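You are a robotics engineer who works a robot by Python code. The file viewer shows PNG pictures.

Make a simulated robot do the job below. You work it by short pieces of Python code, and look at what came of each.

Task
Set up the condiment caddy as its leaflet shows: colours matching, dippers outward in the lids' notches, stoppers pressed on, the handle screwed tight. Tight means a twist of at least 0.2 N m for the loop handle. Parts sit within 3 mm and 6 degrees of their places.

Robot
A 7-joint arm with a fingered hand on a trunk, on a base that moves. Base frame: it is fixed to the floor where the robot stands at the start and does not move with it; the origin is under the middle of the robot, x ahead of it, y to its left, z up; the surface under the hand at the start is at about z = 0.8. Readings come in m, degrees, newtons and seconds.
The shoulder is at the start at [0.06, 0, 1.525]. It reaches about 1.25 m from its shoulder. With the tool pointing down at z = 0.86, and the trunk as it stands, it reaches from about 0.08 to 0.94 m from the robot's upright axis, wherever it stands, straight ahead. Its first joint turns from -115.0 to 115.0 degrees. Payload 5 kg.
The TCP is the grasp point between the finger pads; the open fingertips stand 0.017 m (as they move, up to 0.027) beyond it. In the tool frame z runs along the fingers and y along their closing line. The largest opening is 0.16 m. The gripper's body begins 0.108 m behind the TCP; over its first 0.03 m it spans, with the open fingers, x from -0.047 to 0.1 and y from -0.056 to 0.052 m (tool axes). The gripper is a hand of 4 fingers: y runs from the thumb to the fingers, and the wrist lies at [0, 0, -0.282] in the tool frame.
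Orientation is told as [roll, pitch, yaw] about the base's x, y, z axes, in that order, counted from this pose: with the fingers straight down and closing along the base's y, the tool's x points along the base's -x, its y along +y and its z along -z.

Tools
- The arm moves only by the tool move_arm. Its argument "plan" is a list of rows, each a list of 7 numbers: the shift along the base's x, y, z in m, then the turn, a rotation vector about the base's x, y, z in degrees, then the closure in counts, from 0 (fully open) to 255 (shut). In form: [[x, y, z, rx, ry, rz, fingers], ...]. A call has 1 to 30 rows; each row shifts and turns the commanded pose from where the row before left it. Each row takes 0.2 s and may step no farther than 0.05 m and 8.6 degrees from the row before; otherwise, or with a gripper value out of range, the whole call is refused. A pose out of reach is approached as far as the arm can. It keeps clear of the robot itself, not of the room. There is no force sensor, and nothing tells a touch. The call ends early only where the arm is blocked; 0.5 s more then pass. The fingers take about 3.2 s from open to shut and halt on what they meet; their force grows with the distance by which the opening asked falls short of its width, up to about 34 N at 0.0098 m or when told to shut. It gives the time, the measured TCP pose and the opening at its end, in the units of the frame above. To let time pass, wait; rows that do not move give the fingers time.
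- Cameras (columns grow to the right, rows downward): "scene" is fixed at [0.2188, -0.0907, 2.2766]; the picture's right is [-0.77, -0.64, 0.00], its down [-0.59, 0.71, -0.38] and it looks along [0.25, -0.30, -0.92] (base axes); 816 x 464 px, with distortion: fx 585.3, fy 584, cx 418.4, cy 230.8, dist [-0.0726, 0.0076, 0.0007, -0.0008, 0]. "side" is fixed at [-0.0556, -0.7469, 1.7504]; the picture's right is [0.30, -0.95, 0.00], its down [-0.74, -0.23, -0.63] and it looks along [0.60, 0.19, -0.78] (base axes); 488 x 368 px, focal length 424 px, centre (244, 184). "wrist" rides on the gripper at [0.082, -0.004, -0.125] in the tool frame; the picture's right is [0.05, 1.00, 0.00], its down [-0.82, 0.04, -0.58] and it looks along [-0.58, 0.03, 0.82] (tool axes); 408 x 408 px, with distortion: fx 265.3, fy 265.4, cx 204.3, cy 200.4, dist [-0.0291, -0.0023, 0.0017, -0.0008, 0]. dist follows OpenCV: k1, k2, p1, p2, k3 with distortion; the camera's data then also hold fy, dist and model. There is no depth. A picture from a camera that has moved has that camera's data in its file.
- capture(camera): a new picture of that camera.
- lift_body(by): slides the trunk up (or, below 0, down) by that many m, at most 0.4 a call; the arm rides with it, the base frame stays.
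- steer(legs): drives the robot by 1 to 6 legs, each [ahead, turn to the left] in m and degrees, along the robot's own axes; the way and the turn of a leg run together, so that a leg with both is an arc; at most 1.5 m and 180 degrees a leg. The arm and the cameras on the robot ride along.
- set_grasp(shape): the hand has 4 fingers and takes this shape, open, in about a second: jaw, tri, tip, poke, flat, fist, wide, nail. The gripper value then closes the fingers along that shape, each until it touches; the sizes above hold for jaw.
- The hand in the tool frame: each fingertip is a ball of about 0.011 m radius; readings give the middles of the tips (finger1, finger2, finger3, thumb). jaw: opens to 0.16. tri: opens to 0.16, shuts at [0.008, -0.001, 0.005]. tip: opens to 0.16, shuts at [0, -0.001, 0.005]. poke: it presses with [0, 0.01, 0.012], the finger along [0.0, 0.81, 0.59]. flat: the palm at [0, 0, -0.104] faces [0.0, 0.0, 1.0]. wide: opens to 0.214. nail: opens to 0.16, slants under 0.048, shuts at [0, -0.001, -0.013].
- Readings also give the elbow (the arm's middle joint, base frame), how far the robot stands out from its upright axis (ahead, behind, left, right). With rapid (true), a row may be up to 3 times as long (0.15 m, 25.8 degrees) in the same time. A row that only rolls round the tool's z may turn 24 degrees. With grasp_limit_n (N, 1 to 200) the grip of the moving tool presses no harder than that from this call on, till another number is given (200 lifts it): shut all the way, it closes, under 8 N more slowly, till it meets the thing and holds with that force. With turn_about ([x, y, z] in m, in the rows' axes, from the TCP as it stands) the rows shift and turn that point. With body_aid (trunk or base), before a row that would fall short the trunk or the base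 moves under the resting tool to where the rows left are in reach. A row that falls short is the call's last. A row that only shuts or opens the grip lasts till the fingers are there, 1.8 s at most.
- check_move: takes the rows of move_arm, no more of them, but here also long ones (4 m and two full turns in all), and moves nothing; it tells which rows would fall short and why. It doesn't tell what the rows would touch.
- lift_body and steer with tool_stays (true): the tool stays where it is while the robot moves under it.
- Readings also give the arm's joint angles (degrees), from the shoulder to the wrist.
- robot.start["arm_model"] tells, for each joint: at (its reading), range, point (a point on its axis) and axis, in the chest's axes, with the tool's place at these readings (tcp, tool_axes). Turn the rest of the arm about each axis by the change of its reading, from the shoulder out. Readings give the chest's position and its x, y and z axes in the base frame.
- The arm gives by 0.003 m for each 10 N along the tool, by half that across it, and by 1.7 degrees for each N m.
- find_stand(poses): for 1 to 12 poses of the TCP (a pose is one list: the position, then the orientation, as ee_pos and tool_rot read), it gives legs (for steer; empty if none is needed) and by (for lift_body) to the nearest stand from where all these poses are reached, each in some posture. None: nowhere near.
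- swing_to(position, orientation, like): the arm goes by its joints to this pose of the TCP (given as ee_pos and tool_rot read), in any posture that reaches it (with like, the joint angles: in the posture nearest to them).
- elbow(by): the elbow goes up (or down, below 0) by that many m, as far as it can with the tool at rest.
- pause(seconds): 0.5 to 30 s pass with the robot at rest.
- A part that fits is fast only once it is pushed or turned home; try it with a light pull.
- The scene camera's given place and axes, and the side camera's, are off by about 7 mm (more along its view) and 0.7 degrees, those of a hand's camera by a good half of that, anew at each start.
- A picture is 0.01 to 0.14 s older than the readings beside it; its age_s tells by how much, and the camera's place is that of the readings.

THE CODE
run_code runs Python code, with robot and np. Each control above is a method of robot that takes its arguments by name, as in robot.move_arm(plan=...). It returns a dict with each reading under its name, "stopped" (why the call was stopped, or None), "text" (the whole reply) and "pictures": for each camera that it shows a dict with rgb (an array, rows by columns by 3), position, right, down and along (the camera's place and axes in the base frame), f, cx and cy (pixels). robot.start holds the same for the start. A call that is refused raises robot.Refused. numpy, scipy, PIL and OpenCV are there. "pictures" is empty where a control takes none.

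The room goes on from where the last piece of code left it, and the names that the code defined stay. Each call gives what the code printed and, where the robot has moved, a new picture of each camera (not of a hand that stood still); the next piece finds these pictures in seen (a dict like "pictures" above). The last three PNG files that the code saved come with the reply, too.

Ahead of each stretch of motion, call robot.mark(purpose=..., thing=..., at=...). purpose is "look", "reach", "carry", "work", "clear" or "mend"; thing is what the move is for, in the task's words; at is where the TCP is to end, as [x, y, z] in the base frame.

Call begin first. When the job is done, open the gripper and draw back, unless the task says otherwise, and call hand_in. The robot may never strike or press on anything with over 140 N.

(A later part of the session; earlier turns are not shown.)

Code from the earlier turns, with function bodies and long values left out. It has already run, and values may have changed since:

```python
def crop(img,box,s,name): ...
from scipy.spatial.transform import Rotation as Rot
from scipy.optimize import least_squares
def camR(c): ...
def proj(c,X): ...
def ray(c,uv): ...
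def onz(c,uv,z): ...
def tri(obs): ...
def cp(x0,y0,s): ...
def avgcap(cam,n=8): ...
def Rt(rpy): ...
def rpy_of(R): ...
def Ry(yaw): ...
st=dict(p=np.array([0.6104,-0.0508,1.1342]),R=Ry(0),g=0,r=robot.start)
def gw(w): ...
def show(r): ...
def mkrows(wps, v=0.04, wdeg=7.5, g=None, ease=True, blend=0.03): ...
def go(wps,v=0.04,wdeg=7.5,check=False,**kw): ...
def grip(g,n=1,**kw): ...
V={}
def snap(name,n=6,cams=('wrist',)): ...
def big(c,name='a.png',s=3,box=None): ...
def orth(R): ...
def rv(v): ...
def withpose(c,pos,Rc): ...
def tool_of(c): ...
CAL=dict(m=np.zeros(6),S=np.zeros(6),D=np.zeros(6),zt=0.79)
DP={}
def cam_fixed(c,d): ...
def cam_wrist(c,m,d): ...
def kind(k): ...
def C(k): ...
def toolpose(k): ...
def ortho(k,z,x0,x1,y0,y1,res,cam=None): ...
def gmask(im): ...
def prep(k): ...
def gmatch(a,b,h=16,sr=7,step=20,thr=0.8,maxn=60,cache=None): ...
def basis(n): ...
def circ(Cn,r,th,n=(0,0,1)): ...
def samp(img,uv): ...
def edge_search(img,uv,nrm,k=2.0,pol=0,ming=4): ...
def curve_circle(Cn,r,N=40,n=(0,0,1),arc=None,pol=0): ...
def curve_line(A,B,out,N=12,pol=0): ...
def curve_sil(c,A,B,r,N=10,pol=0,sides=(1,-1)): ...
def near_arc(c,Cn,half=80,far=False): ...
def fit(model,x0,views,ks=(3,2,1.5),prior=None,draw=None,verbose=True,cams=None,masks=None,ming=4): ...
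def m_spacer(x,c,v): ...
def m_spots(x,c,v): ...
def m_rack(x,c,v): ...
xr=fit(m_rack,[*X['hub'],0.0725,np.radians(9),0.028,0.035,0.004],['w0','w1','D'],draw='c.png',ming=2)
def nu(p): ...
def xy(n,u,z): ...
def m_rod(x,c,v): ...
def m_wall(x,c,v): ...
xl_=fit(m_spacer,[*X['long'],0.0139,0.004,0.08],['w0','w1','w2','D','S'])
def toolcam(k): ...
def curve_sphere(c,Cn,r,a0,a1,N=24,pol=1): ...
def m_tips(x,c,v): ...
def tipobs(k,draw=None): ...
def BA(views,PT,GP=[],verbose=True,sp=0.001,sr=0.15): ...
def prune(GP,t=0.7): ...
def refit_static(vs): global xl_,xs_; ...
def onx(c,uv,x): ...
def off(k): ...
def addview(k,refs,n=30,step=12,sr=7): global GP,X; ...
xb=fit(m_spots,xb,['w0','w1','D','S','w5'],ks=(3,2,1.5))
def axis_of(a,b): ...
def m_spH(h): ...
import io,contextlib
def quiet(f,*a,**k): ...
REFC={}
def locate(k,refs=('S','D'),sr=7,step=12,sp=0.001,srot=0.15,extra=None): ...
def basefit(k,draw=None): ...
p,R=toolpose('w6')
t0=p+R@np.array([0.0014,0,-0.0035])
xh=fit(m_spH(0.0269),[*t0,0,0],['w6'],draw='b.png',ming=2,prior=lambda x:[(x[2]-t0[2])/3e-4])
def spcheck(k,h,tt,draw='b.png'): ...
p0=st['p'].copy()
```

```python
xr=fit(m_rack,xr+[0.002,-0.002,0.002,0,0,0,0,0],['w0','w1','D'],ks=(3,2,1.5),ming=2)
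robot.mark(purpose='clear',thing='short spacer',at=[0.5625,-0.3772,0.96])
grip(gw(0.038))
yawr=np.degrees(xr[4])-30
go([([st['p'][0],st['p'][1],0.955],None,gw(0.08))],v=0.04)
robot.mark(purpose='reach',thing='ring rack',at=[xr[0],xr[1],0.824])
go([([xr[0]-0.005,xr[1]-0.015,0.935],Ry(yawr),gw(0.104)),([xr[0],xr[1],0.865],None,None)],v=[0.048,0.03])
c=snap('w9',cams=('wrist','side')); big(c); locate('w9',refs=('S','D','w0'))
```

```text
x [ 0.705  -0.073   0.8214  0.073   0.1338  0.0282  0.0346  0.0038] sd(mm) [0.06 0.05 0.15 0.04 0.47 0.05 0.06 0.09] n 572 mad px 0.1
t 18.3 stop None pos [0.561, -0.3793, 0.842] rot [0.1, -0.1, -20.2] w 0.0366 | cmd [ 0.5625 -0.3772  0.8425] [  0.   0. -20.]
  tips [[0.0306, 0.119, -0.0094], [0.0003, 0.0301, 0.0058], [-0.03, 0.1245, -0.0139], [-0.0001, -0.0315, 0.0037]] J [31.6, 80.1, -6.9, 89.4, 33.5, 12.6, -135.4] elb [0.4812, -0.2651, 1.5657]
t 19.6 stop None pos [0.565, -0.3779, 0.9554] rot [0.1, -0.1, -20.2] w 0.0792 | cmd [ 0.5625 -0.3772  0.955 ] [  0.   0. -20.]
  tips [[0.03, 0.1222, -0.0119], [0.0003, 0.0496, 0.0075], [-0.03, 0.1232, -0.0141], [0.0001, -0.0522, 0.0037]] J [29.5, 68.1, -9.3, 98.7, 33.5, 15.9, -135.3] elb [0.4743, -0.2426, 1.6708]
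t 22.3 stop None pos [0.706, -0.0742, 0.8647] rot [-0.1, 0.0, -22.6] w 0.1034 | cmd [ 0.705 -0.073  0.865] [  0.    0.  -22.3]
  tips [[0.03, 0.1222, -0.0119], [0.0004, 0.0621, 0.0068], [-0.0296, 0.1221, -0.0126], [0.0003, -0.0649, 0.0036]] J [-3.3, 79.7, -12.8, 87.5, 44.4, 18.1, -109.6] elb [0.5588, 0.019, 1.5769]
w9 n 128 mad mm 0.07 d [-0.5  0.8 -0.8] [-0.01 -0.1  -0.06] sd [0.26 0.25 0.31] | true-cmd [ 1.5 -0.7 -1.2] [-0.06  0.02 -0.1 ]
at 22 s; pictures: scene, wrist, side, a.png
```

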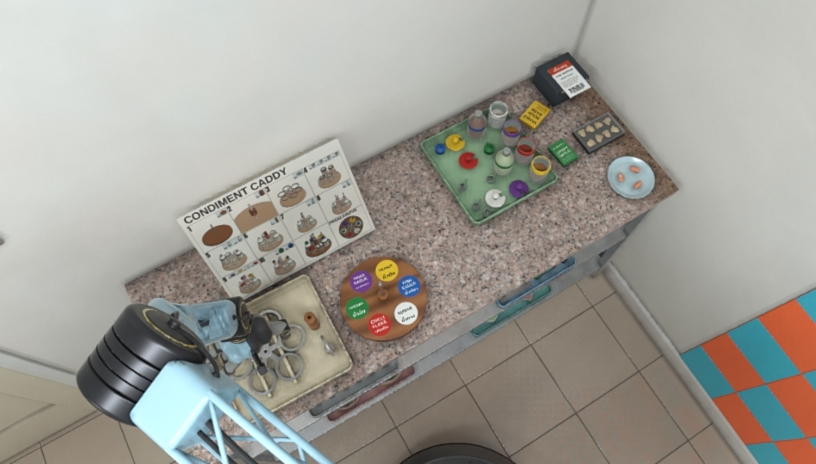

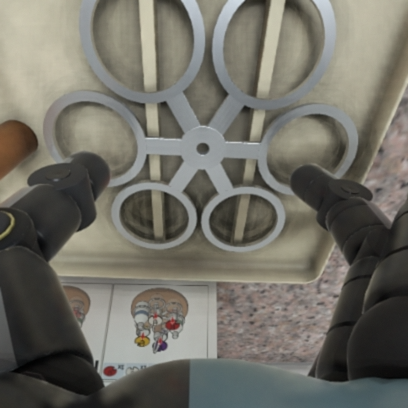

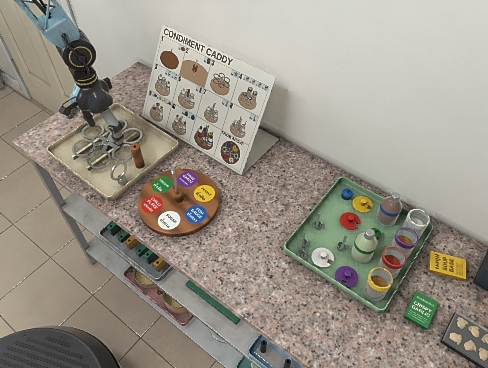

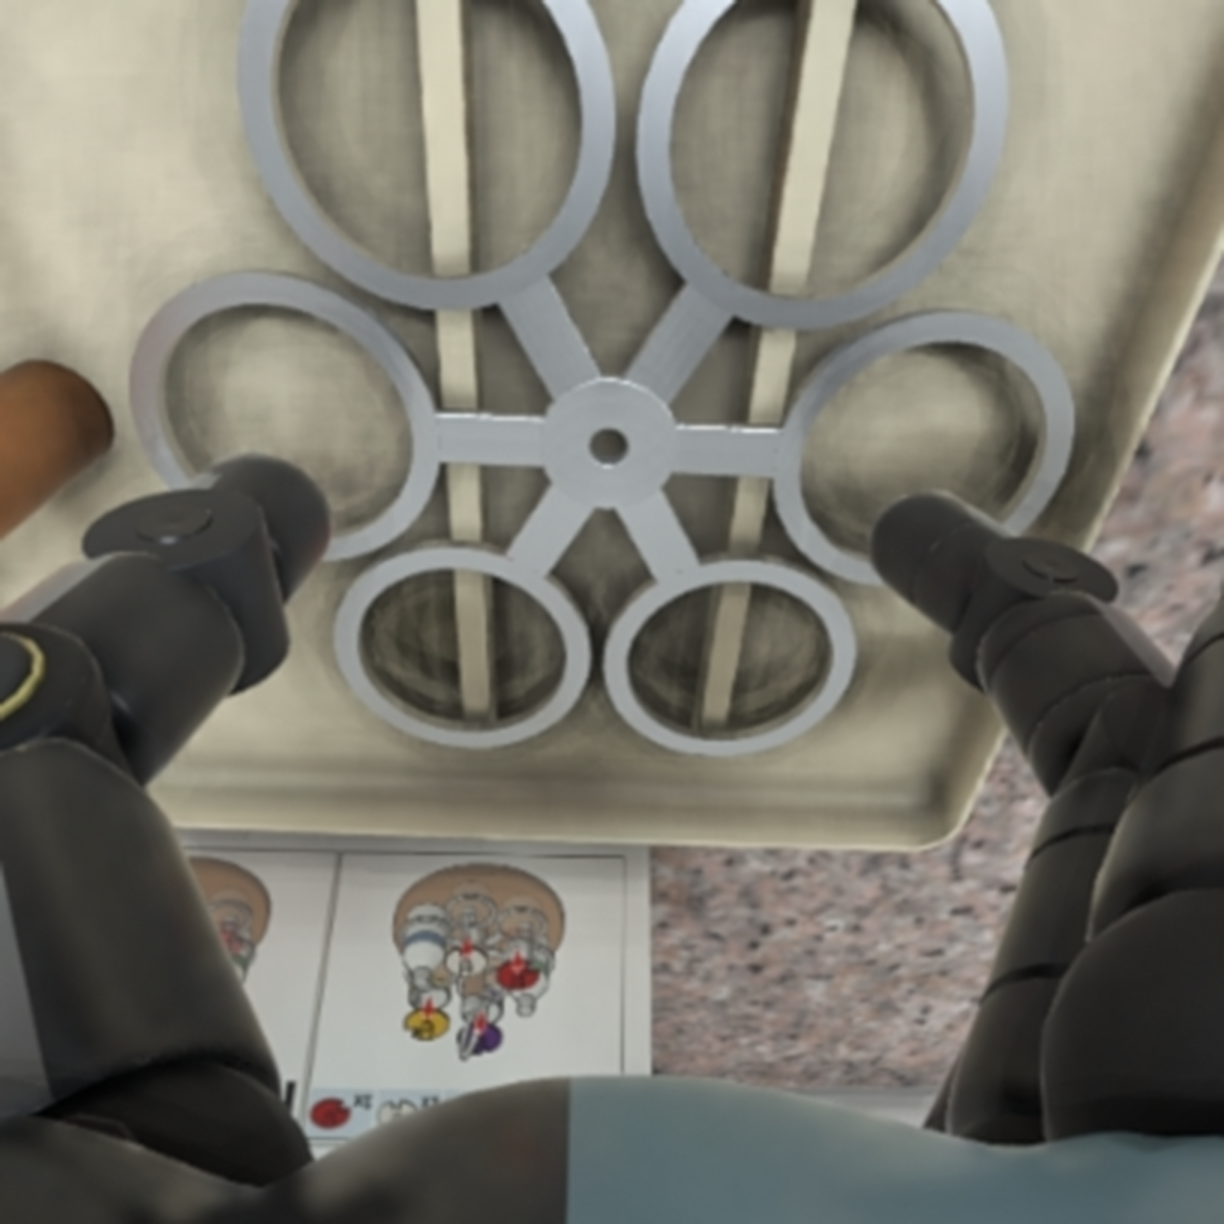

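```python
snap('w9',cams=('scene',))
xb_old=xb.copy()
xb=fit(m_spots,xb+[0.002,0.012,0,0,0.03,0],['w9_side','w9_scene'],ks=(4,3,2,1.5),prior=lambda x:[(x[2]-xb_old[2])/1e-5],draw='a.png')
print('moved',xb[:2]-xb_old[:2],np.degrees(xb[4]-xb_old[4]))
tc=toolcam('w9')
for n,uv,x in [('th ip',(172,522),0.016),('f dip',(1050,567),0.013)]: print(n,onx(tc,np.array(uv)/3,x))
for n,uv,x in [('th ip',(390,527),0.016),('th mp',(120,645),0.018),('f dip',(856,537),0.013),('f pip',(1050,700),0.015)]: print(n,onx(tc,np.array(uv)/3,x))
xr9=fit(m_rack,xr,['w0','w1','D','w9'],ks=(2,1.5),ming=2)
def m_rackb(x,c,v):
    L=[]
    for i in range(6):
        a=xr9[4]+i*np.pi/3; Cn=[xr9[0]+xr9[3]*np.cos(a),xr9[1]+xr9[3]*np.sin(a),x[0]]
        L+=[curve_circle(Cn,xr9[5],16,arc=near_arc(c,Cn,50,True))]
    return L+[curve_circle(xr9[:3],x[1],16,pol=1)]
fit(m_rackb,[xr9[2]-0.004,0.0044],['w9'],ks=(2,1.5),ming=2,draw='b.png')
big(V['w8'],'c.png',8,(150,270,270,408))
```

```text
x [ 0.565  -0.3662  0.8174  0.073   0.043   0.0295] sd(mm) [0.08 0.08 0.01 0.08 1.14 0.06] n 331 mad px 0.17
moved [0.0014 0.0111] 0.11971035755751203
th ip [ 0.016  -0.0647 -0.024 ]
f dip [ 0.013   0.0702 -0.0202]
th ip [ 0.016  -0.033  -0.0227]
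th mp [ 0.018  -0.0561 -0.0553]
f dip [ 0.013   0.0402 -0.0137]
f pip [ 0.015   0.0532 -0.0548]
x [ 0.7052 -0.0729  0.8212  0.0729  0.134   0.0283  0.0344  0.0042] sd(mm) [0.04 0.02 0.09 0.03 0.29 0.03 0.04 0.05] n 747 mad px 0.11
x [0.8172 0.0043] sd(mm) [0.06 0.06] n 81 mad px 0.11
at 22 s; pictures: a.png, b.png, c.png
```

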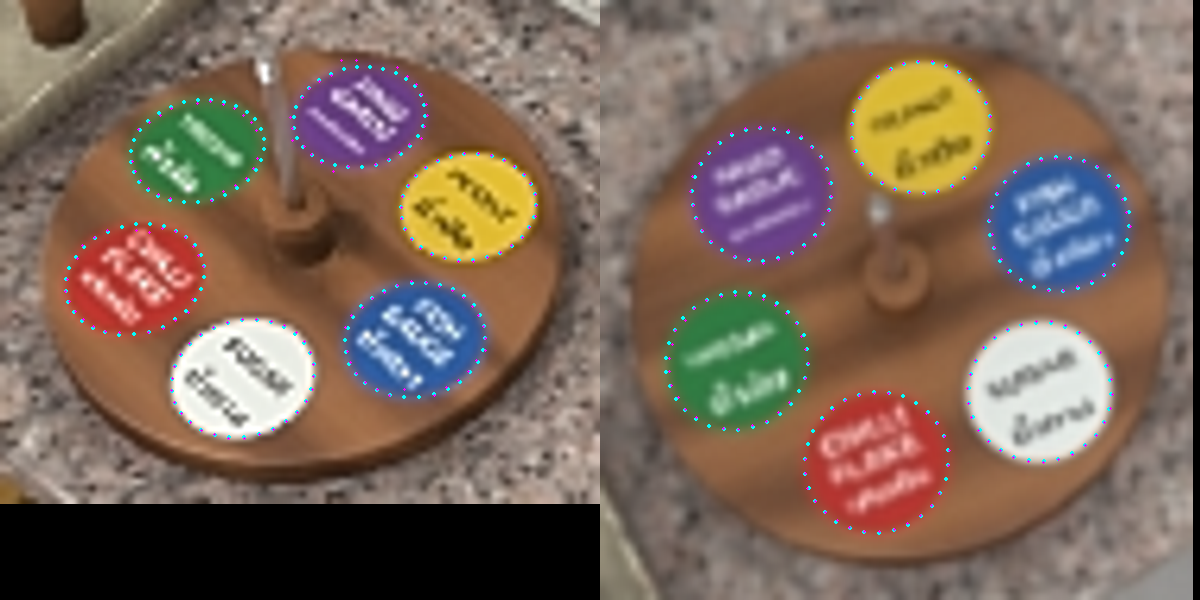

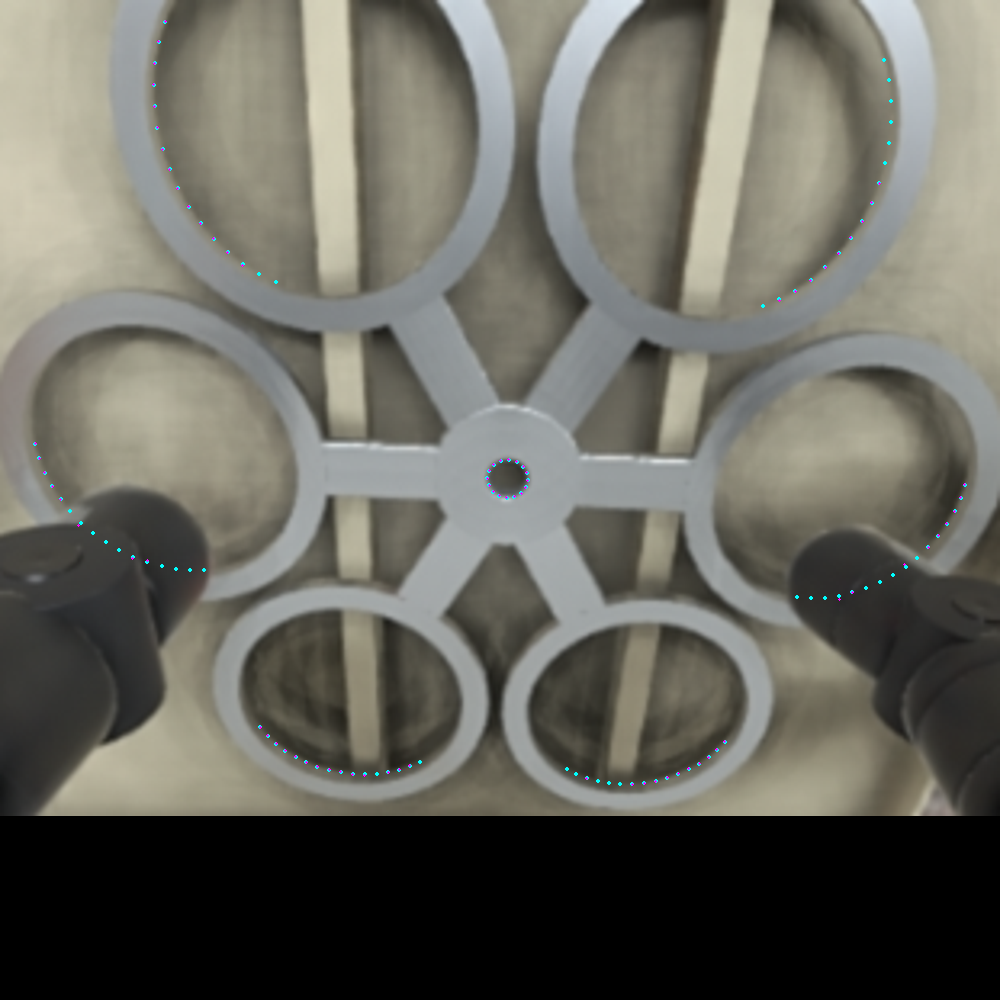

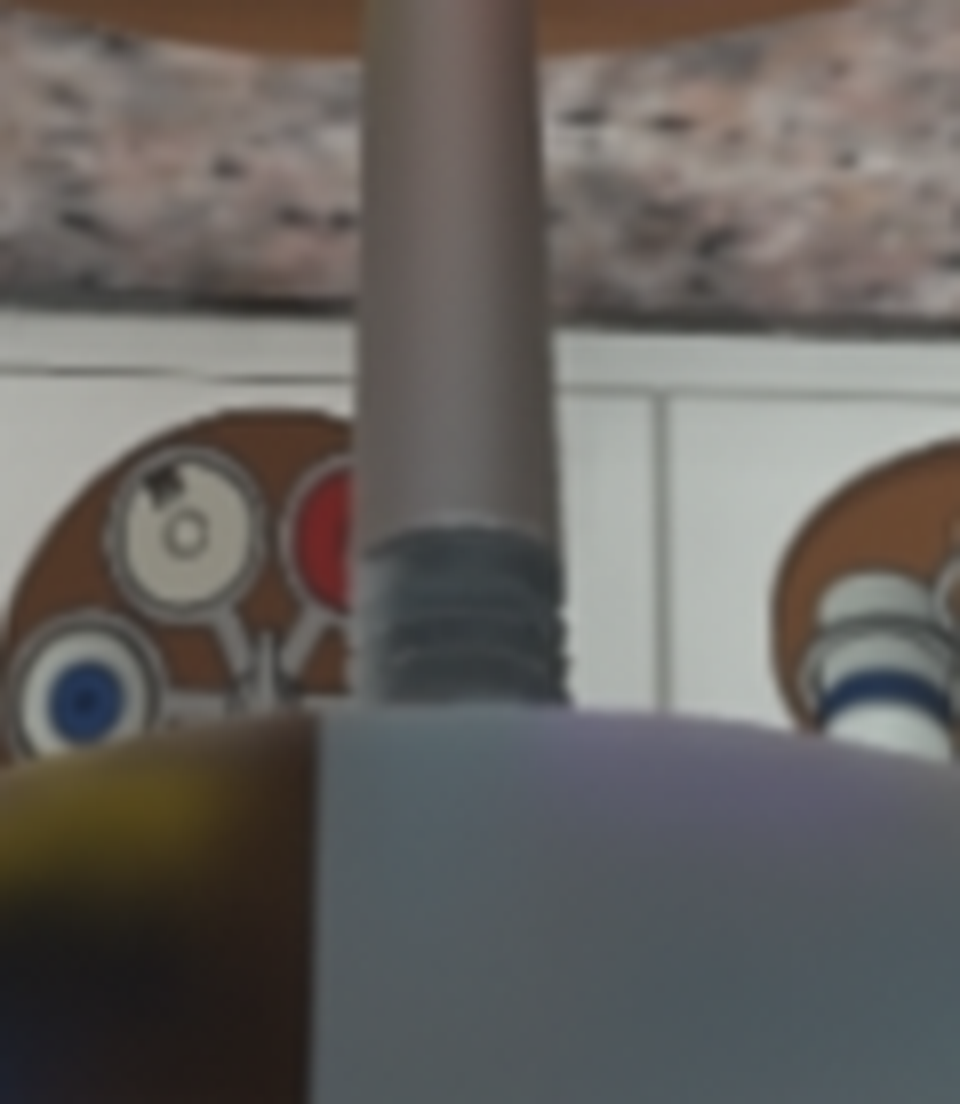

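```python
OBS={}
def cyl(name,x,y,r,z1,z0=0.79): OBS[name]=('cyl',x,y,r,z0,z1)
def box(name,n0,n1,u0,u1,z1,z0=0.79): OBS[name]=('box',n0,n1,u0,u1,z0,z1)
def sdist(o,Q):
    if o[0]=='cyl':
        a=np.hypot(Q[:,0]-o[1],Q[:,1]-o[2])-o[3]; b=np.maximum(Q[:,2]-o[5],o[4]-Q[:,2]); d=np.stack([a,b],1)
    elif o[0]=='box':
        q=nu(Q); d=np.stack([np.maximum(o[1]-q[:,0],q[:,0]-o[2]),np.maximum(o[3]-q[:,1],q[:,1]-o[4]),np.maximum(Q[:,2]-o[6],o[5]-Q[:,2])],1)
    elif o[0]=='leaf':
        q=nu(Q); e=np.array([0.15,0.26])/0.3; a=q[:,0]-0.836; b=Q[:,2]-0.799; s=a*e[0]+b*e[1]; t=-a*e[1]+b*e[0]
        d=np.stack([np.maximum(-s,s-0.305),np.maximum(t,-t-0.01),np.maximum(-0.232-q[:,1],q[:,1]-0.2)],1)
    return np.linalg.norm(np.maximum(d,0),axis=1)+np.minimum(d.max(1),0)
def chain(P_,r,x=0):
    out=[]
    for (a,ra),(b,rb) in zip(zip(P_,r),zip(P_[1:],r[1:])):
        for t in np.linspace(0,1,6): out.append([x,a[0]+(b[0]-a[0])*t,a[1]+(b[1]-a[1])*t,ra+(rb-ra)*t])
    return out
def handsph(w,shape='tip',holding=False):
    I=lambda v:np.interp(w,[0,0.025,0.04,0.104,0.16],v)
    fing=lambda x:chain([(w/2+0.0101,0.006),(I([0.03,0.04,0.047,0.070,0.088]),I([-0.012,-0.014,-0.0155,-0.02,-0.021])),(I([0.048,0.053,0.057,0.068,0.073]),-0.056),(0.04,-0.11)],[0.0102,0.0135,0.016,0.016],x)
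    Sx=fing(0)+chain([(-w/2-0.0123,0.004),(I([-0.024,-0.033,-0.04,-0.065,-0.088]),-0.023),(I([-0.05,-0.056,-0.062,-0.075,-0.084]),-0.056),(-0.035,-0.115)],[0.0125,0.017,0.02,0.02])
    for x in (0.03,-0.03):
        if shape=='jaw': Sx+=fing(x)
        else:
            if holding!=True: Sx+=chain([(0.125,-0.015),(0.105,-0.035),(0.08,-0.067),(0.04,-0.11)],[0.0102,0.0135,0.016,0.016],x)
            if holding: Sx+=chain([(0.0945,0.005),(0.089,-0.021),(0.074,-0.058),(0.04,-0.11)],[0.0102,0.0135,0.016,0.016],x)
    for x in (-0.025,0,0.025):
        for y in (-0.032,0,0.032):
            for z in (-0.129,-0.15): Sx.append([x,y,z,0.025])
    Sx+=[[0.082,-0.004,-0.125,0.02],[0.06,0,-0.135,0.012]]+[[0,0,z,0.045] for z in (-0.19,-0.22)]+[[0,0,z,0.06] for z in (-0.26,-0.29,-0.33)]
    return np.array(Sx)
def clearance(wps,v=0.04,shape='tip',holding=False,held=None,skip=(),w0=None,lim=0.015,wfix=None):
    rows,_,_,_=mkrows(wps,v); p=st['p'].copy(); R=st['R'].copy(); w=w0 if w0 is not None else st['r']['grip_width']; res={}
    for i,r in enumerate(rows):
        for s in range(4):
            p=p+np.array(r[:3])/4; R=rv(np.radians(r[3:6])/4)@R
            if not holding: w+=np.clip(0.16*(1-r[6]/255)-w,-0.0022,0.0022)
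            Sx=handsph(w if wfix is None else wfix,shape,holding)
            if held is not None: Sx=np.vstack([Sx,held])
            Q=p+Sx[:,:3]@R.T
            for k,o in OBS.items():
                if k in skip: continue
                d=sdist(o,Q)-Sx[:,3]; j=d.argmin()
                if k not in res or d[j]<res[k][0]: res[k]=(d[j],i,Sx[j,:3])
    print('rows',len(rows),'clear:',{k:(round(float(a)*1000,1),i,s.round(3).tolist()) for k,(a,i,s) in res.items() if a<lim})
    return min(a for a,_,_ in res.values())
OBS['leaflet']=('leaf',); box('wall',1.015,1.2,-2,2,3); box('table',0.51,1.02,-1.1,0.45,0.7992,0.7)
box('trayR',0.535,0.82,-0.009,0.002,0.8225); box('trayL',0.545,0.83,0.292,0.303,0.8225); box('trayF',0.535,0.55,0,0.3,0.8225); box('trayB',0.812,0.826,0,0.3,0.8225); box('trayfloor',0.535,0.82,0,0.3,0.8035)
cyl('long',xl_[0],xl_[1],0.014,xl_[2]); cyl('handle',0.585,-0.175,0.03,0.88)
def setbase():
    cyl('rod',xb[0],xb[1],0.0045,0.943); cyl('base',xb[0],xb[1],0.113,xb[2]); cyl('short',xb[0],xb[1],0.014,0.8455)
setbase()
o=off('w9'); tgt=np.r_[xr9[:2],0.8237]-np.r_[o[:2]*0.7,o[2]]; yawr=np.degrees(xr9[4])-30+0.1
wp=[(tgt,Ry(yawr),None)]
if clearance(wp,0.012)>0.002:
    go(wp,v=0.012); snap('w10'); big(V['w10']); locate('w10',refs=('S','D','w0'))
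    x=fit(m_rack,xr9,['w10'],ks=(2,1.5),ming=2,prior=lambda x:[(x[3]-xr9[3])/1e-5]); p,R=toolpose('w10'); print(R.T@(x[:3]-p))
```

```text
rows 5 clear: {'table': (9.2, 4, [0.0, -0.064, 0.004]), 'trayL': (7.2, 4, [0.03, 0.125, -0.015]), 'trayfloor': (4.9, 4, [0.0, -0.064, 0.004])}
t 23.7 stop None pos [0.7038, -0.0719, 0.8259] rot [0.0, 0.0, -22.5] w 0.1034 | cmd [ 0.7042 -0.0724  0.8249] [  0.    0.  -22.2]
  tips [[0.03, 0.1222, -0.0119], [0.0004, 0.0621, 0.0068], [-0.0296, 0.1221, -0.0126], [0.0003, -0.0649, 0.0036]] J [-2.5, 83.9, -11.7, 83.9, 43.8, 16.9, -109.0] elb [0.5581, 0.0143, 1.5359]
w10 n 39 mad mm 0.06 d [0.1 0.  0.1] [-0.02  0.07 -0.07] sd [0.54 0.42 0.48] | true-cmd [-0.6  0.8 -1.3] [-0.03  0.02 -0.15]
x [ 0.7052 -0.073   0.8213  0.0729  0.1344  0.0283  0.0344  0.0044] sd(mm) [0.04 0.02 0.07 0.01 0.32 0.03 0.05 0.05] n 175 mad px 0.11
[-0.0021 -0.0006  0.0024]
at 24 s; pictures: scene, wrist, side, a.png
```

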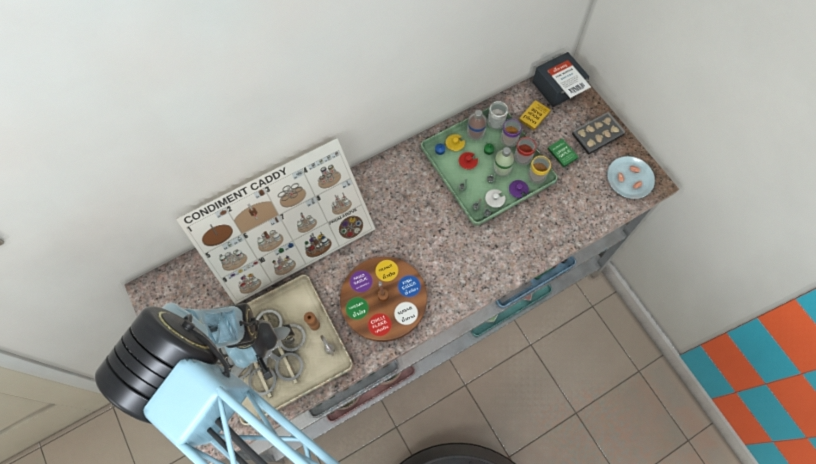

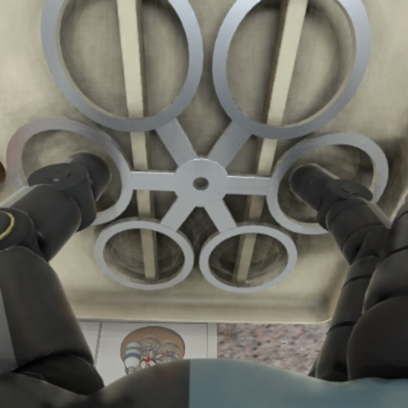

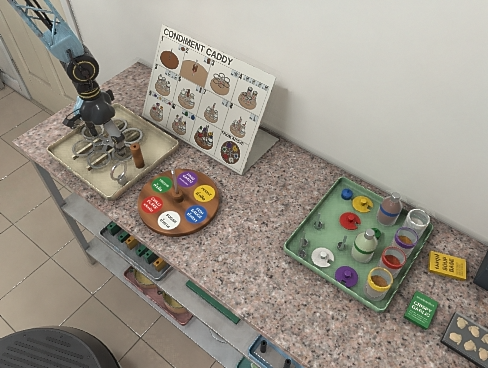

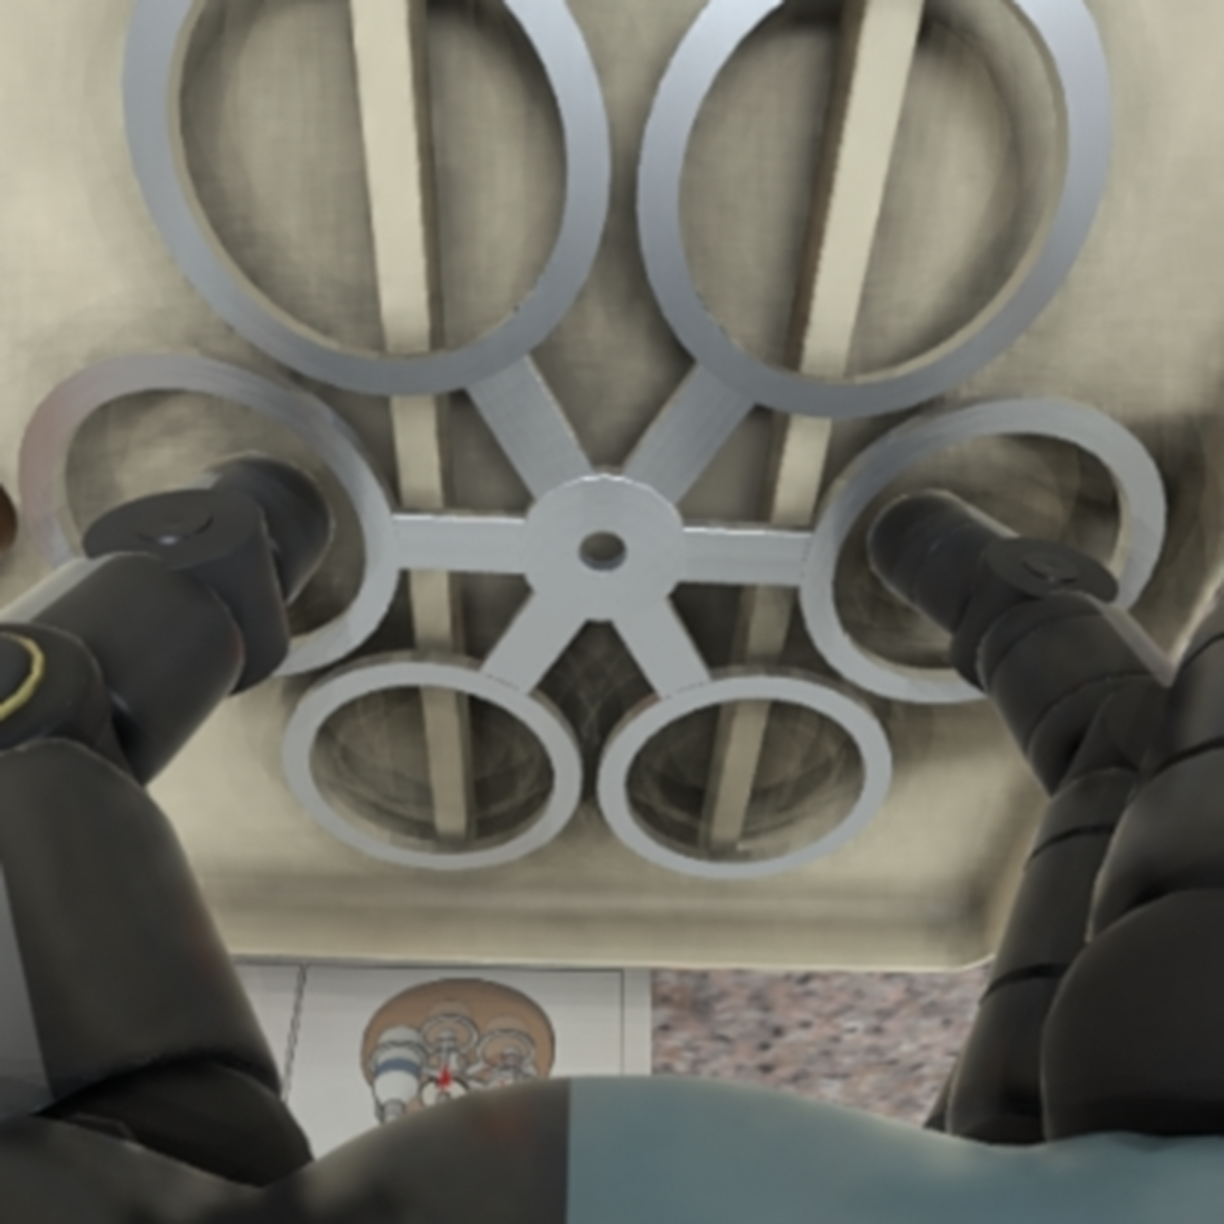

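```python
d=R@np.array([-0.0017,-0.0003,0]); d[2]=0
go([(st['p']+d,None,gw(0.095))],v=0.002)
grip(gw(0.081),n=2,grasp_limit_n=14)
def m_rackH(x,c,v):
    n=axis_of(x[4],x[5]); a_,b_,_=basis(n); L=[]
    for i in range(6):
        a=x[3]+i*np.pi/3; Cn=np.array(x[:3])+0.0729*(a_*np.cos(a)+b_*np.sin(a))
        L+=[curve_circle(Cn,0.0283,16,n=n,arc=near_arc(c,Cn,80)),curve_circle(Cn,0.0344,16,n=n,arc=near_arc(c,Cn,80,True))]
    return L+[curve_circle(x[:3],0.0044,16,n=n)]
snap('w11',cams=('wrist','side')); locate('w11',refs=('S','D','w0'))
xrh=fit(m_rackH,[*xr9[:3],xr9[4],0,0],['w11'],ks=(4,3,2,1.5),ming=2,draw='a.png'); p,R=toolpose('w11'); print(R.T@(xrh[:3]-p))
```

```text
t 24.3 stop None pos [0.7052, -0.0741, 0.825] rot [0.0, 0.0, -22.5] w 0.1 | cmd [ 0.7056 -0.0734  0.8249] [  0.    0.  -22.2]
  tips [[0.0297, 0.1216, -0.0129], [-0.0004, 0.0593, 0.0072], [-0.0298, 0.121, -0.0124], [-0.0008, -0.062, 0.0042]] J [-2.5, 84.0, -11.8, 83.6, 43.8, 17.1, -108.8] elb [0.5621, 0.0158, 1.5343]
t 26.1 stop None pos [0.7067, -0.073, 0.8256] rot [0.6, -0.1, -22.4] w 0.083 | cmd [ 0.7056 -0.0734  0.8249] [  0.    0.  -22.2]
  tips [[0.0302, 0.1096, -0.0031], [-0.0001, 0.0514, 0.0059], [-0.0296, 0.109, -0.0029], [-0.0006, -0.0556, 0.0037]] J [-1.6, 83.8, -11.0, 83.8, 43.8, 16.8, -109.7] elb [0.5598, 0.0074, 1.5389]
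w11 n 46 mad mm 0.08 d [-1.9 -0.8 -1.6] [-0.14  0.02 -0.09] sd [0.53 0.39 0.47] | true-cmd [ 0.2  0.2 -1.3] [ 0.54 -0.31 -0.18]
x [ 0.7052 -0.0745  0.8214  0.1352 -0.0048 -0.0069] sd(mm) [0.03 0.03 0.04 0.35 0.61 0.68] n 170 mad px 0.13
[ 0.     -0.0015  0.0022]
at 26 s; pictures: scene, wrist, side, a.png
```

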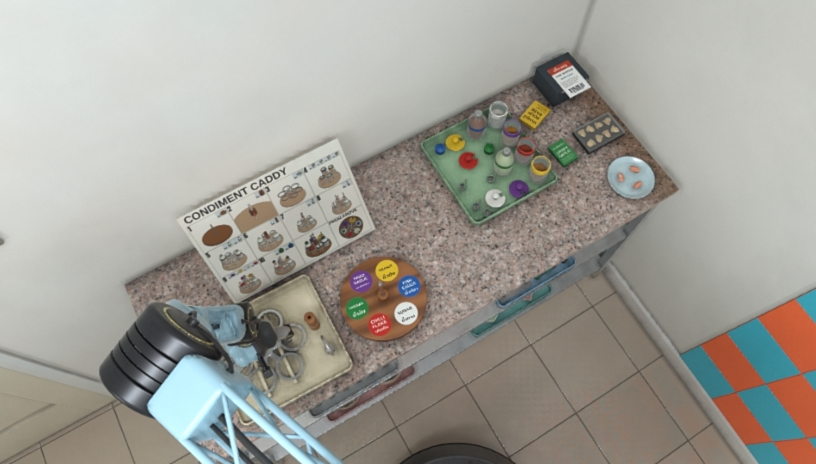

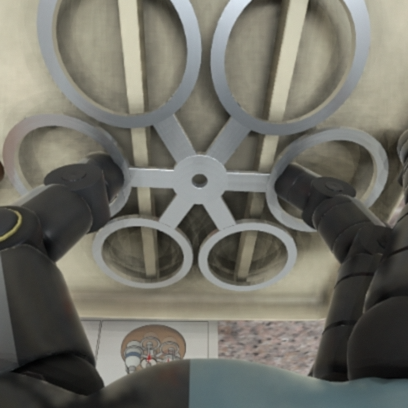

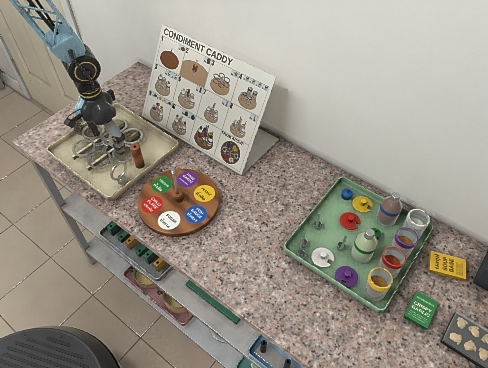

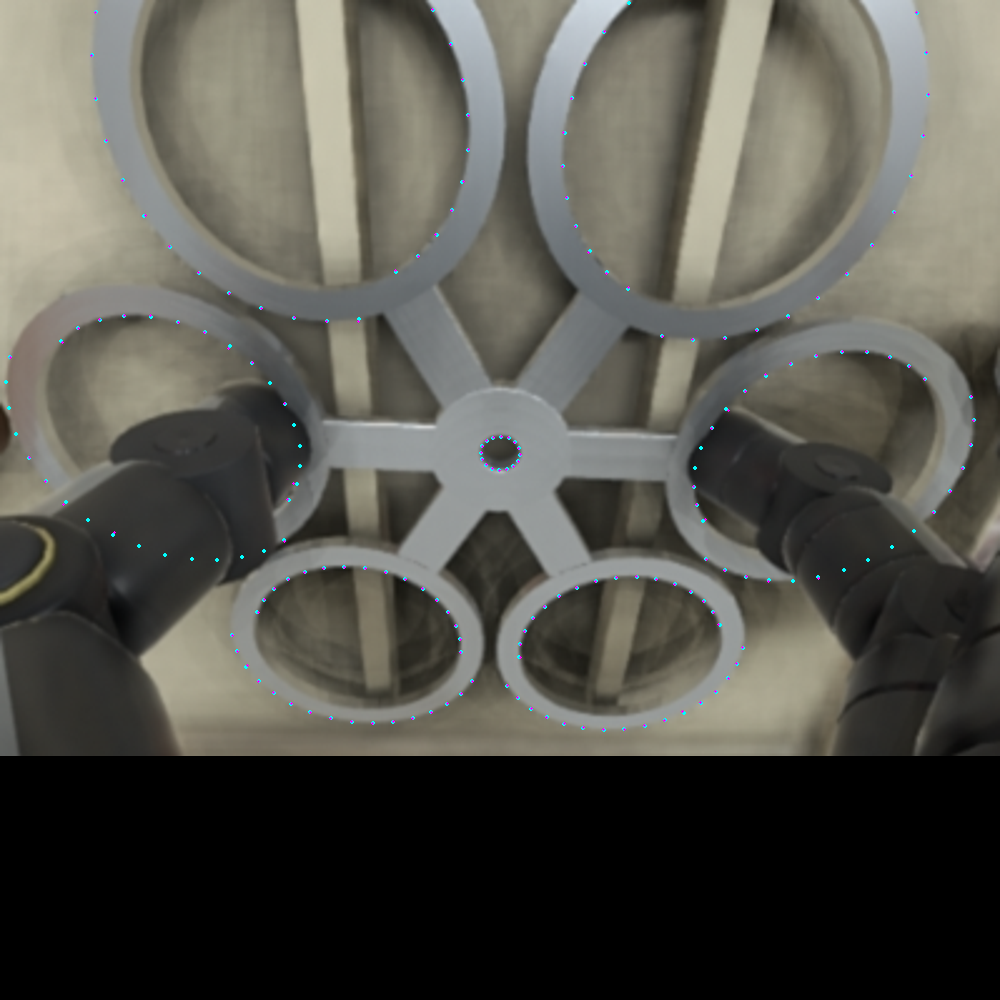

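```python
robot.mark(purpose='carry',thing='ring rack',at=[xb[0],xb[1],0.852])
go([(st['p']+[0,0,0.015],None,None),(st['p']+[0,0,0.09],None,None)],v=[0.006,0.022])
snap('w12',cams=('wrist','side')); locate('w12',refs=('S','D','w0'))
p,R=toolpose('w12')
xrh=fit(m_rackH,[*(p+R@np.array([0,-0.0015,0.0022])),xr9[4],0,0],['w12'],ks=(6,4,3,2,1.5),ming=2,draw='a.png'); print(R.T@(xrh[:3]-p))
```

```text
t 28.0 stop None pos [0.7054, -0.0732, 0.9148] rot [0.0, -0.1, -22.4] w 0.0834 | cmd [ 0.7056 -0.0734  0.9149] [  0.    0.  -22.2]
  tips [[0.0298, 0.0993, 0.0016], [-0.0008, 0.049, 0.0057], [-0.0306, 0.1002, 0.0013], [-0.0012, -0.0568, 0.004]] J [-3.7, 73.6, -13.2, 92.7, 42.8, 18.8, -108.9] elb [0.5511, 0.0219, 1.6218]
w12 n 122 mad mm 0.08 d [-0.9  0.4 -0.8] [-0.01 -0.06 -0.04] sd [0.19 0.26 0.31] | true-cmd [-0.6  0.4 -0.7] [ 0.04 -0.12 -0.18]
x [ 0.7039 -0.0755  0.9116  0.135   0.0151 -0.0031] sd(mm) [0.03 0.03 0.05 0.37 0.64 0.7 ] n 167 mad px 0.14
[ 0.0001 -0.0028  0.0027]
at 28 s; pictures: scene, wrist, side, a.png
```

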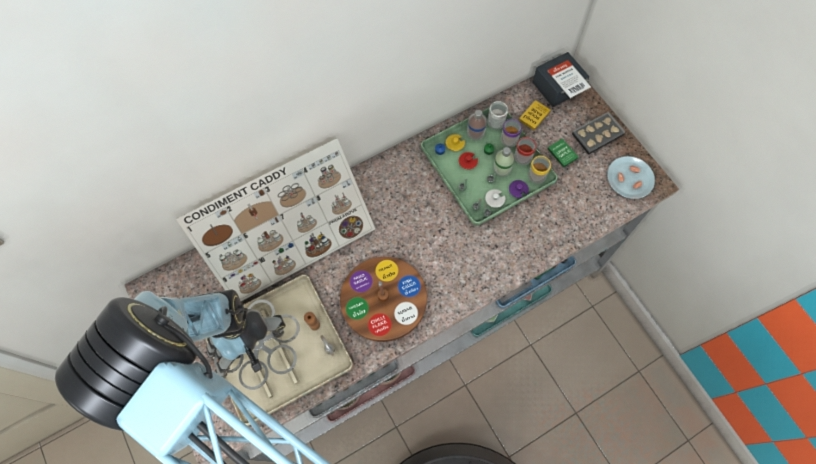

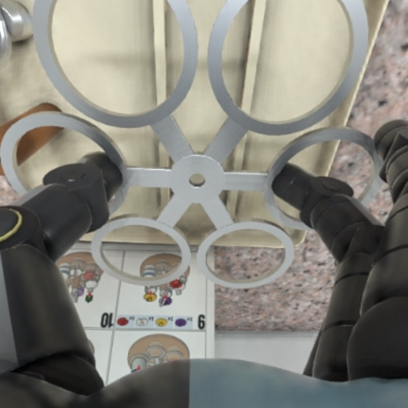

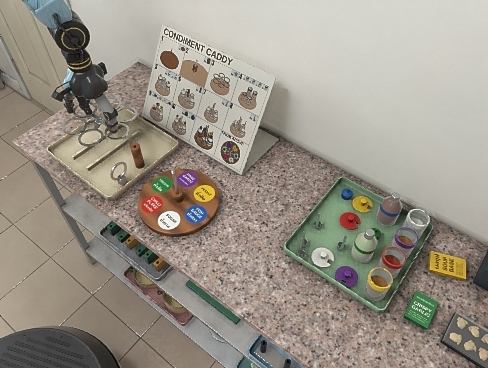

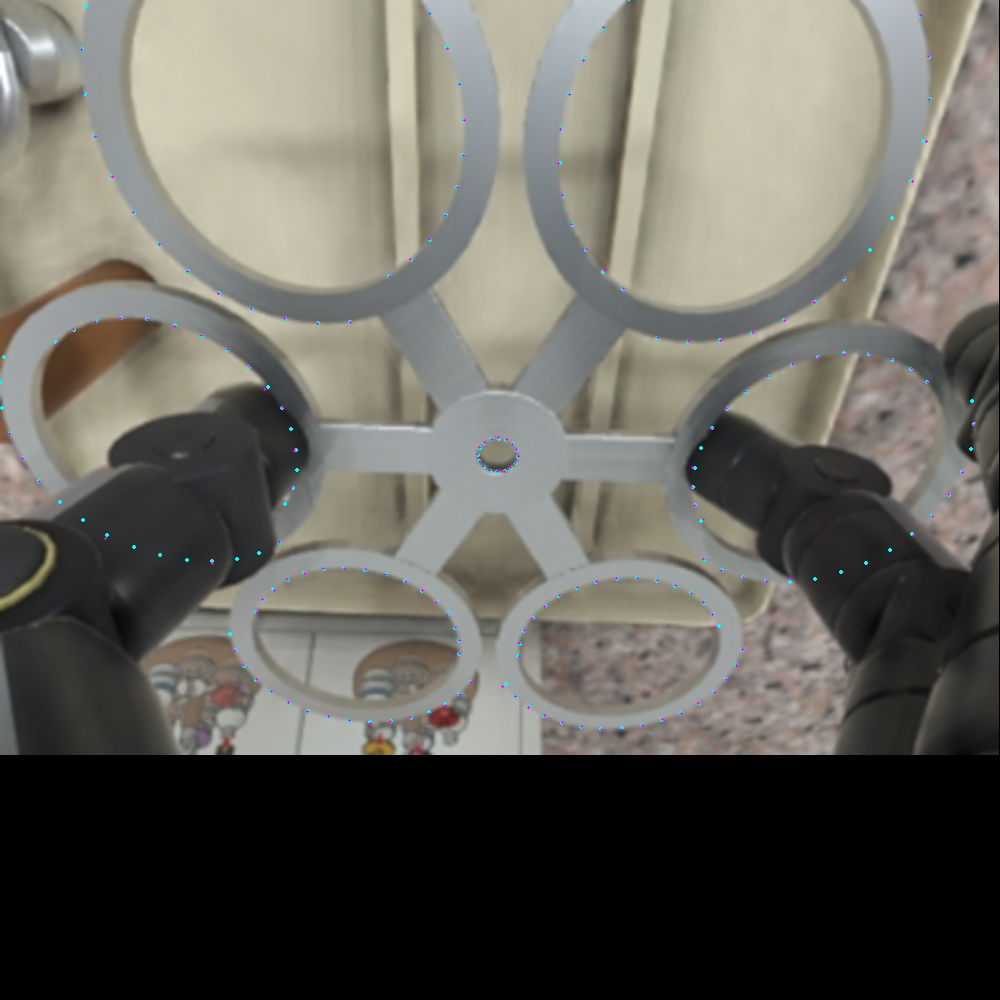

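```python
rk_t=R.T@(xrh[:3]-p)
# rod tip height from the side and scene pictures
for k in ['D','w9_side']:
    b=xb_old if k=='D' else xb
    zz=np.arange(0.915,0.955,0.002); uv=proj(C(k),np.c_[np.full(len(zz),b[0]),np.full(len(zz),b[1]),zz])
    print(k,[(round(z,3),samp(V[k]['rgbf'],uv[None])[0,i].round().astype(int).tolist()) for i,z in enumerate(zz)])
yaw=-22.2-np.degrees(xrh[3]-0.0415)
tg=np.r_[xb[:2],0.957]-Ry(yaw)@rk_t
wp=[([0.66,-0.16,0.985],None,None),([tg[0],tg[1],0.985],Ry(yaw),None),(tg,None,None)]
print(tg,yaw)
if clearance(wp,[0.04,0.04,0.015],holding=True,lim=0.03)>0.01:
    go(wp,v=[0.04,0.04,0.015]); snap('w13',n=8,cams=('wrist','side')); big(V['w13'])
```

```text
D [(np.float64(0.915), [120, 105, 100]), (np.float64(0.917), [119, 104, 99]), (np.float64(0.919), [118, 103, 97]), (np.float64(0.921), [111, 97, 91]), (np.float64(0.923), [110, 96, 91]), (np.float64(0.925), [136, 124, 120]), (np.float64(0.927), [169, 161, 158]), (np.float64(0.929), [178, 174, 172]), (np.float64(0.931), [181, 177, 175]), (np.float64(0.933), [206, 199, 196]), (np.float64(0.935), [214, 203, 199]), (np.float64(0.937), [182, 167, 163]), (np.float64(0.939), [142, 127, 122]), (np.float64(0.941), [147, 132, 126]), (np.float64(0.943), [146, 131, 125]), (np.float64(0.945), [107, 93, 86]), (np.float64(0.947), [97, 83, 76]), (np.float64(0.949), [138, 123, 116]), (np.float64(0.951), [154, 140, 131]), (np.float64(0.953), [123, 109, 100])]
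w9_side [(np.float64(0.915), [128, 104, 94]), (np.float64(0.917), [128, 104, 93]), (np.float64(0.919), [123, 99, 88]), (np.float64(0.921), [115, 92, 82]), (np.float64(0.923), [130, 110, 100]), (np.float64(0.925), [163, 147, 138]), (np.float64(0.927), [173, 162, 156]), (np.float64(0.929), [159, 150, 145]), (np.float64(0.931), [170, 164, 160]), (np.float64(0.933), [194, 189, 186]), (np.float64(0.935), [184, 178, 174]), (np.float64(0.937), [151, 143, 137]), (np.float64(0.939), [145, 135, 128]), (np.float64(0.941), [161, 152, 146]), (np.float64(0.943), [161, 152, 146]), (np.float64(0.945), [154, 145, 138]), (np.float64(0.947), [141, 131, 124]), (np.float64(0.949), [132, 122, 113]), (np.float64(0.951), [127, 115, 107]), (np.float64(0.953), [133, 121, 112])]
[ 0.5663 -0.3637  0.9597] -27.556281112024813
rows 13 clear: {'rod': (25.5, 8, [0.0, -0.054, 0.004])}
t 31.0 stop None pos [0.567, -0.365, 0.9587] rot [0.0, -0.2, -27.8] w 0.0834 | cmd [ 0.5663 -0.3637  0.9597] [  0.    0.  -27.6]
  tips [[0.0298, 0.0993, 0.0016], [-0.0008, 0.049, 0.0057], [-0.0306, 0.1002, 0.0013], [-0.0012, -0.0568, 0.004]] J [27.0, 67.5, -10.8, 100.0, 39.0, 16.0, -131.4] elb [0.4792, -0.2238, 1.6725]
at 31 s; pictures: scene, wrist, side, a.png
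```

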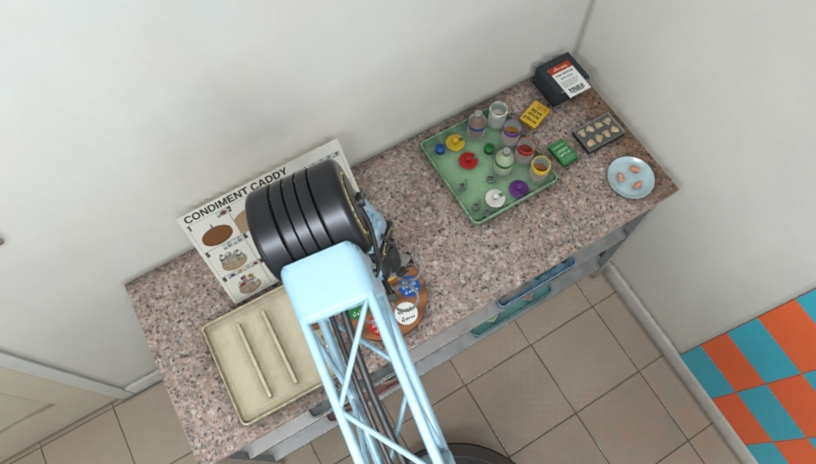

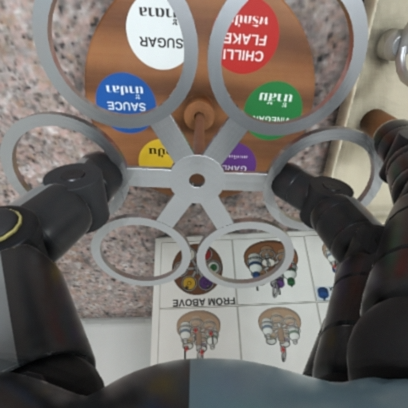

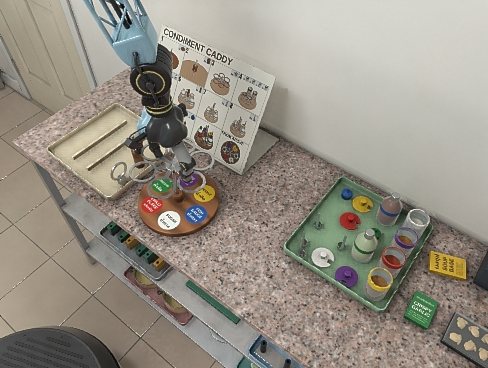

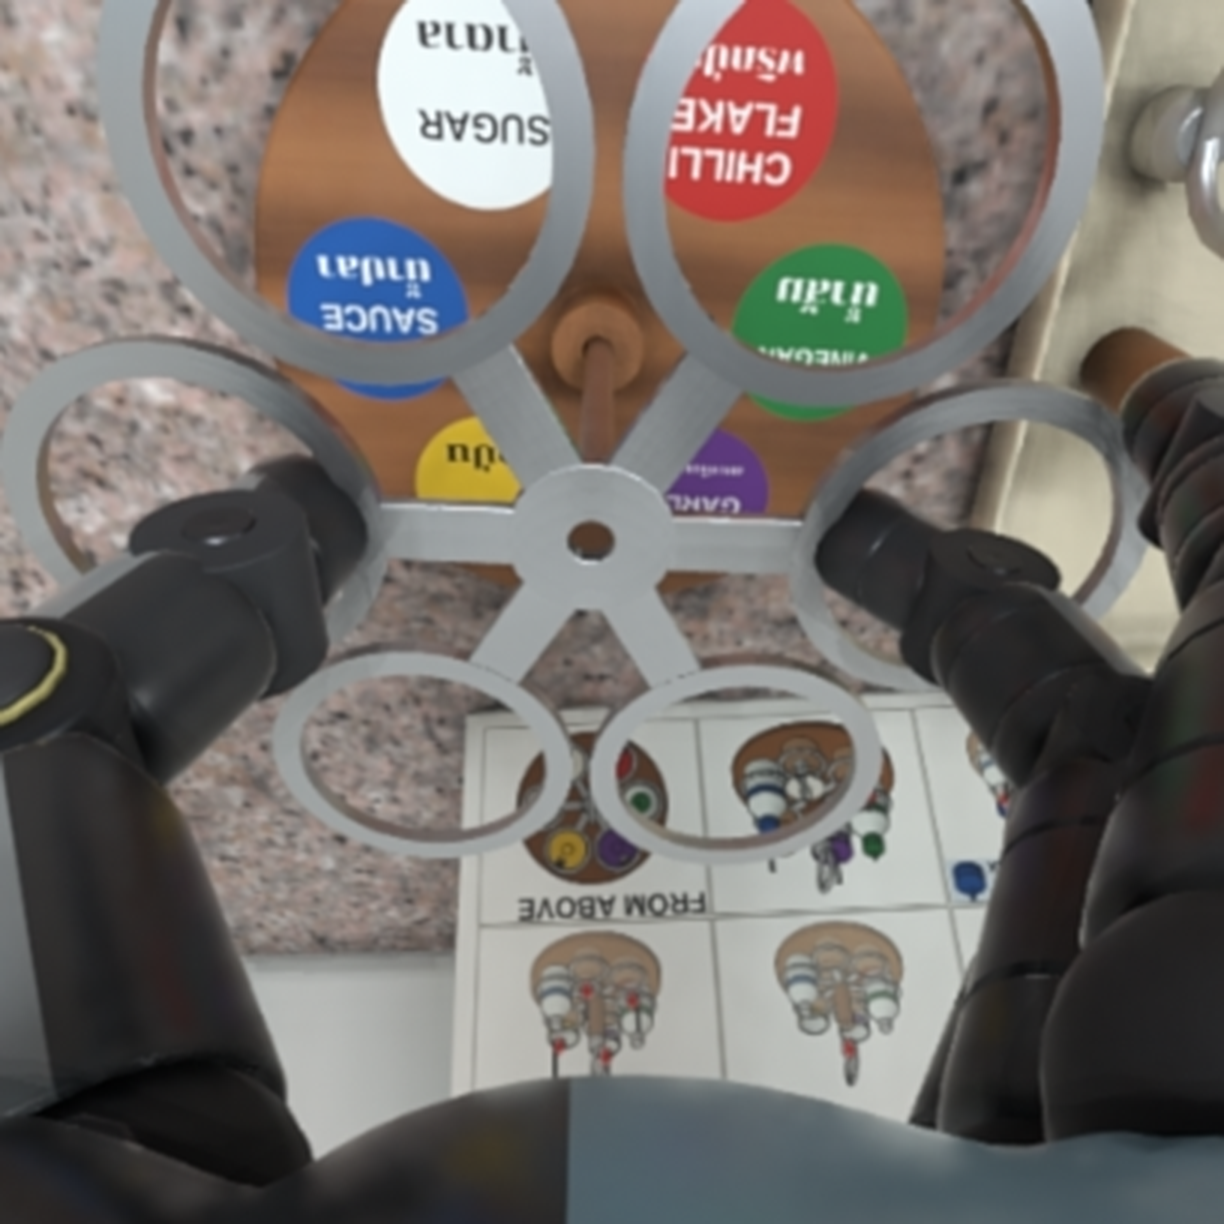

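```python
def rackcheck(k,draw='a.png'):
    locate(k); b=basefit(k); p,R=toolpose(k)
    ph=0.135+np.radians(rpy_of(R)[2]+22.38)
    x=fit(m_rackH,[*(p+R@rk_t),ph,0.01,0],[k],ks=(4,3,2,1.5),ming=2,draw=draw); print('in tool',R.T@(x[:3]-p),'hole-rod mm',((x[:2]-b[:2])*1000).round(2),'dphase',np.degrees(x[3]-b[4]).round(2))
    return x,b
x,b=rackcheck('w13')
```

```text
w13 n 96 mad mm 0.05 d [ 0.1  0.2 -0.4] [-0.06  0.03 -0.07] sd [0.24 0.24 0.36] | true-cmd [ 0.5 -0.4 -0.7] [-0.13 -0.12 -0.2 ]
x [ 0.5649 -0.3663  0.8174  0.073   0.0438  0.0295] sd(mm) [0.06 0.05 0.01 0.05 0.66 0.04] n 109 mad px 0.22
x [ 0.5654 -0.3668  0.9564  0.0404  0.0181 -0.0022] sd(mm) [0.04 0.03 0.06 0.39 0.75 0.77] n 160 mad px 0.17
in tool [-0.     -0.0029  0.0026] hole-rod mm [ 0.49 -0.47] dphase -0.19
at 31 s; pictures: a.png
```

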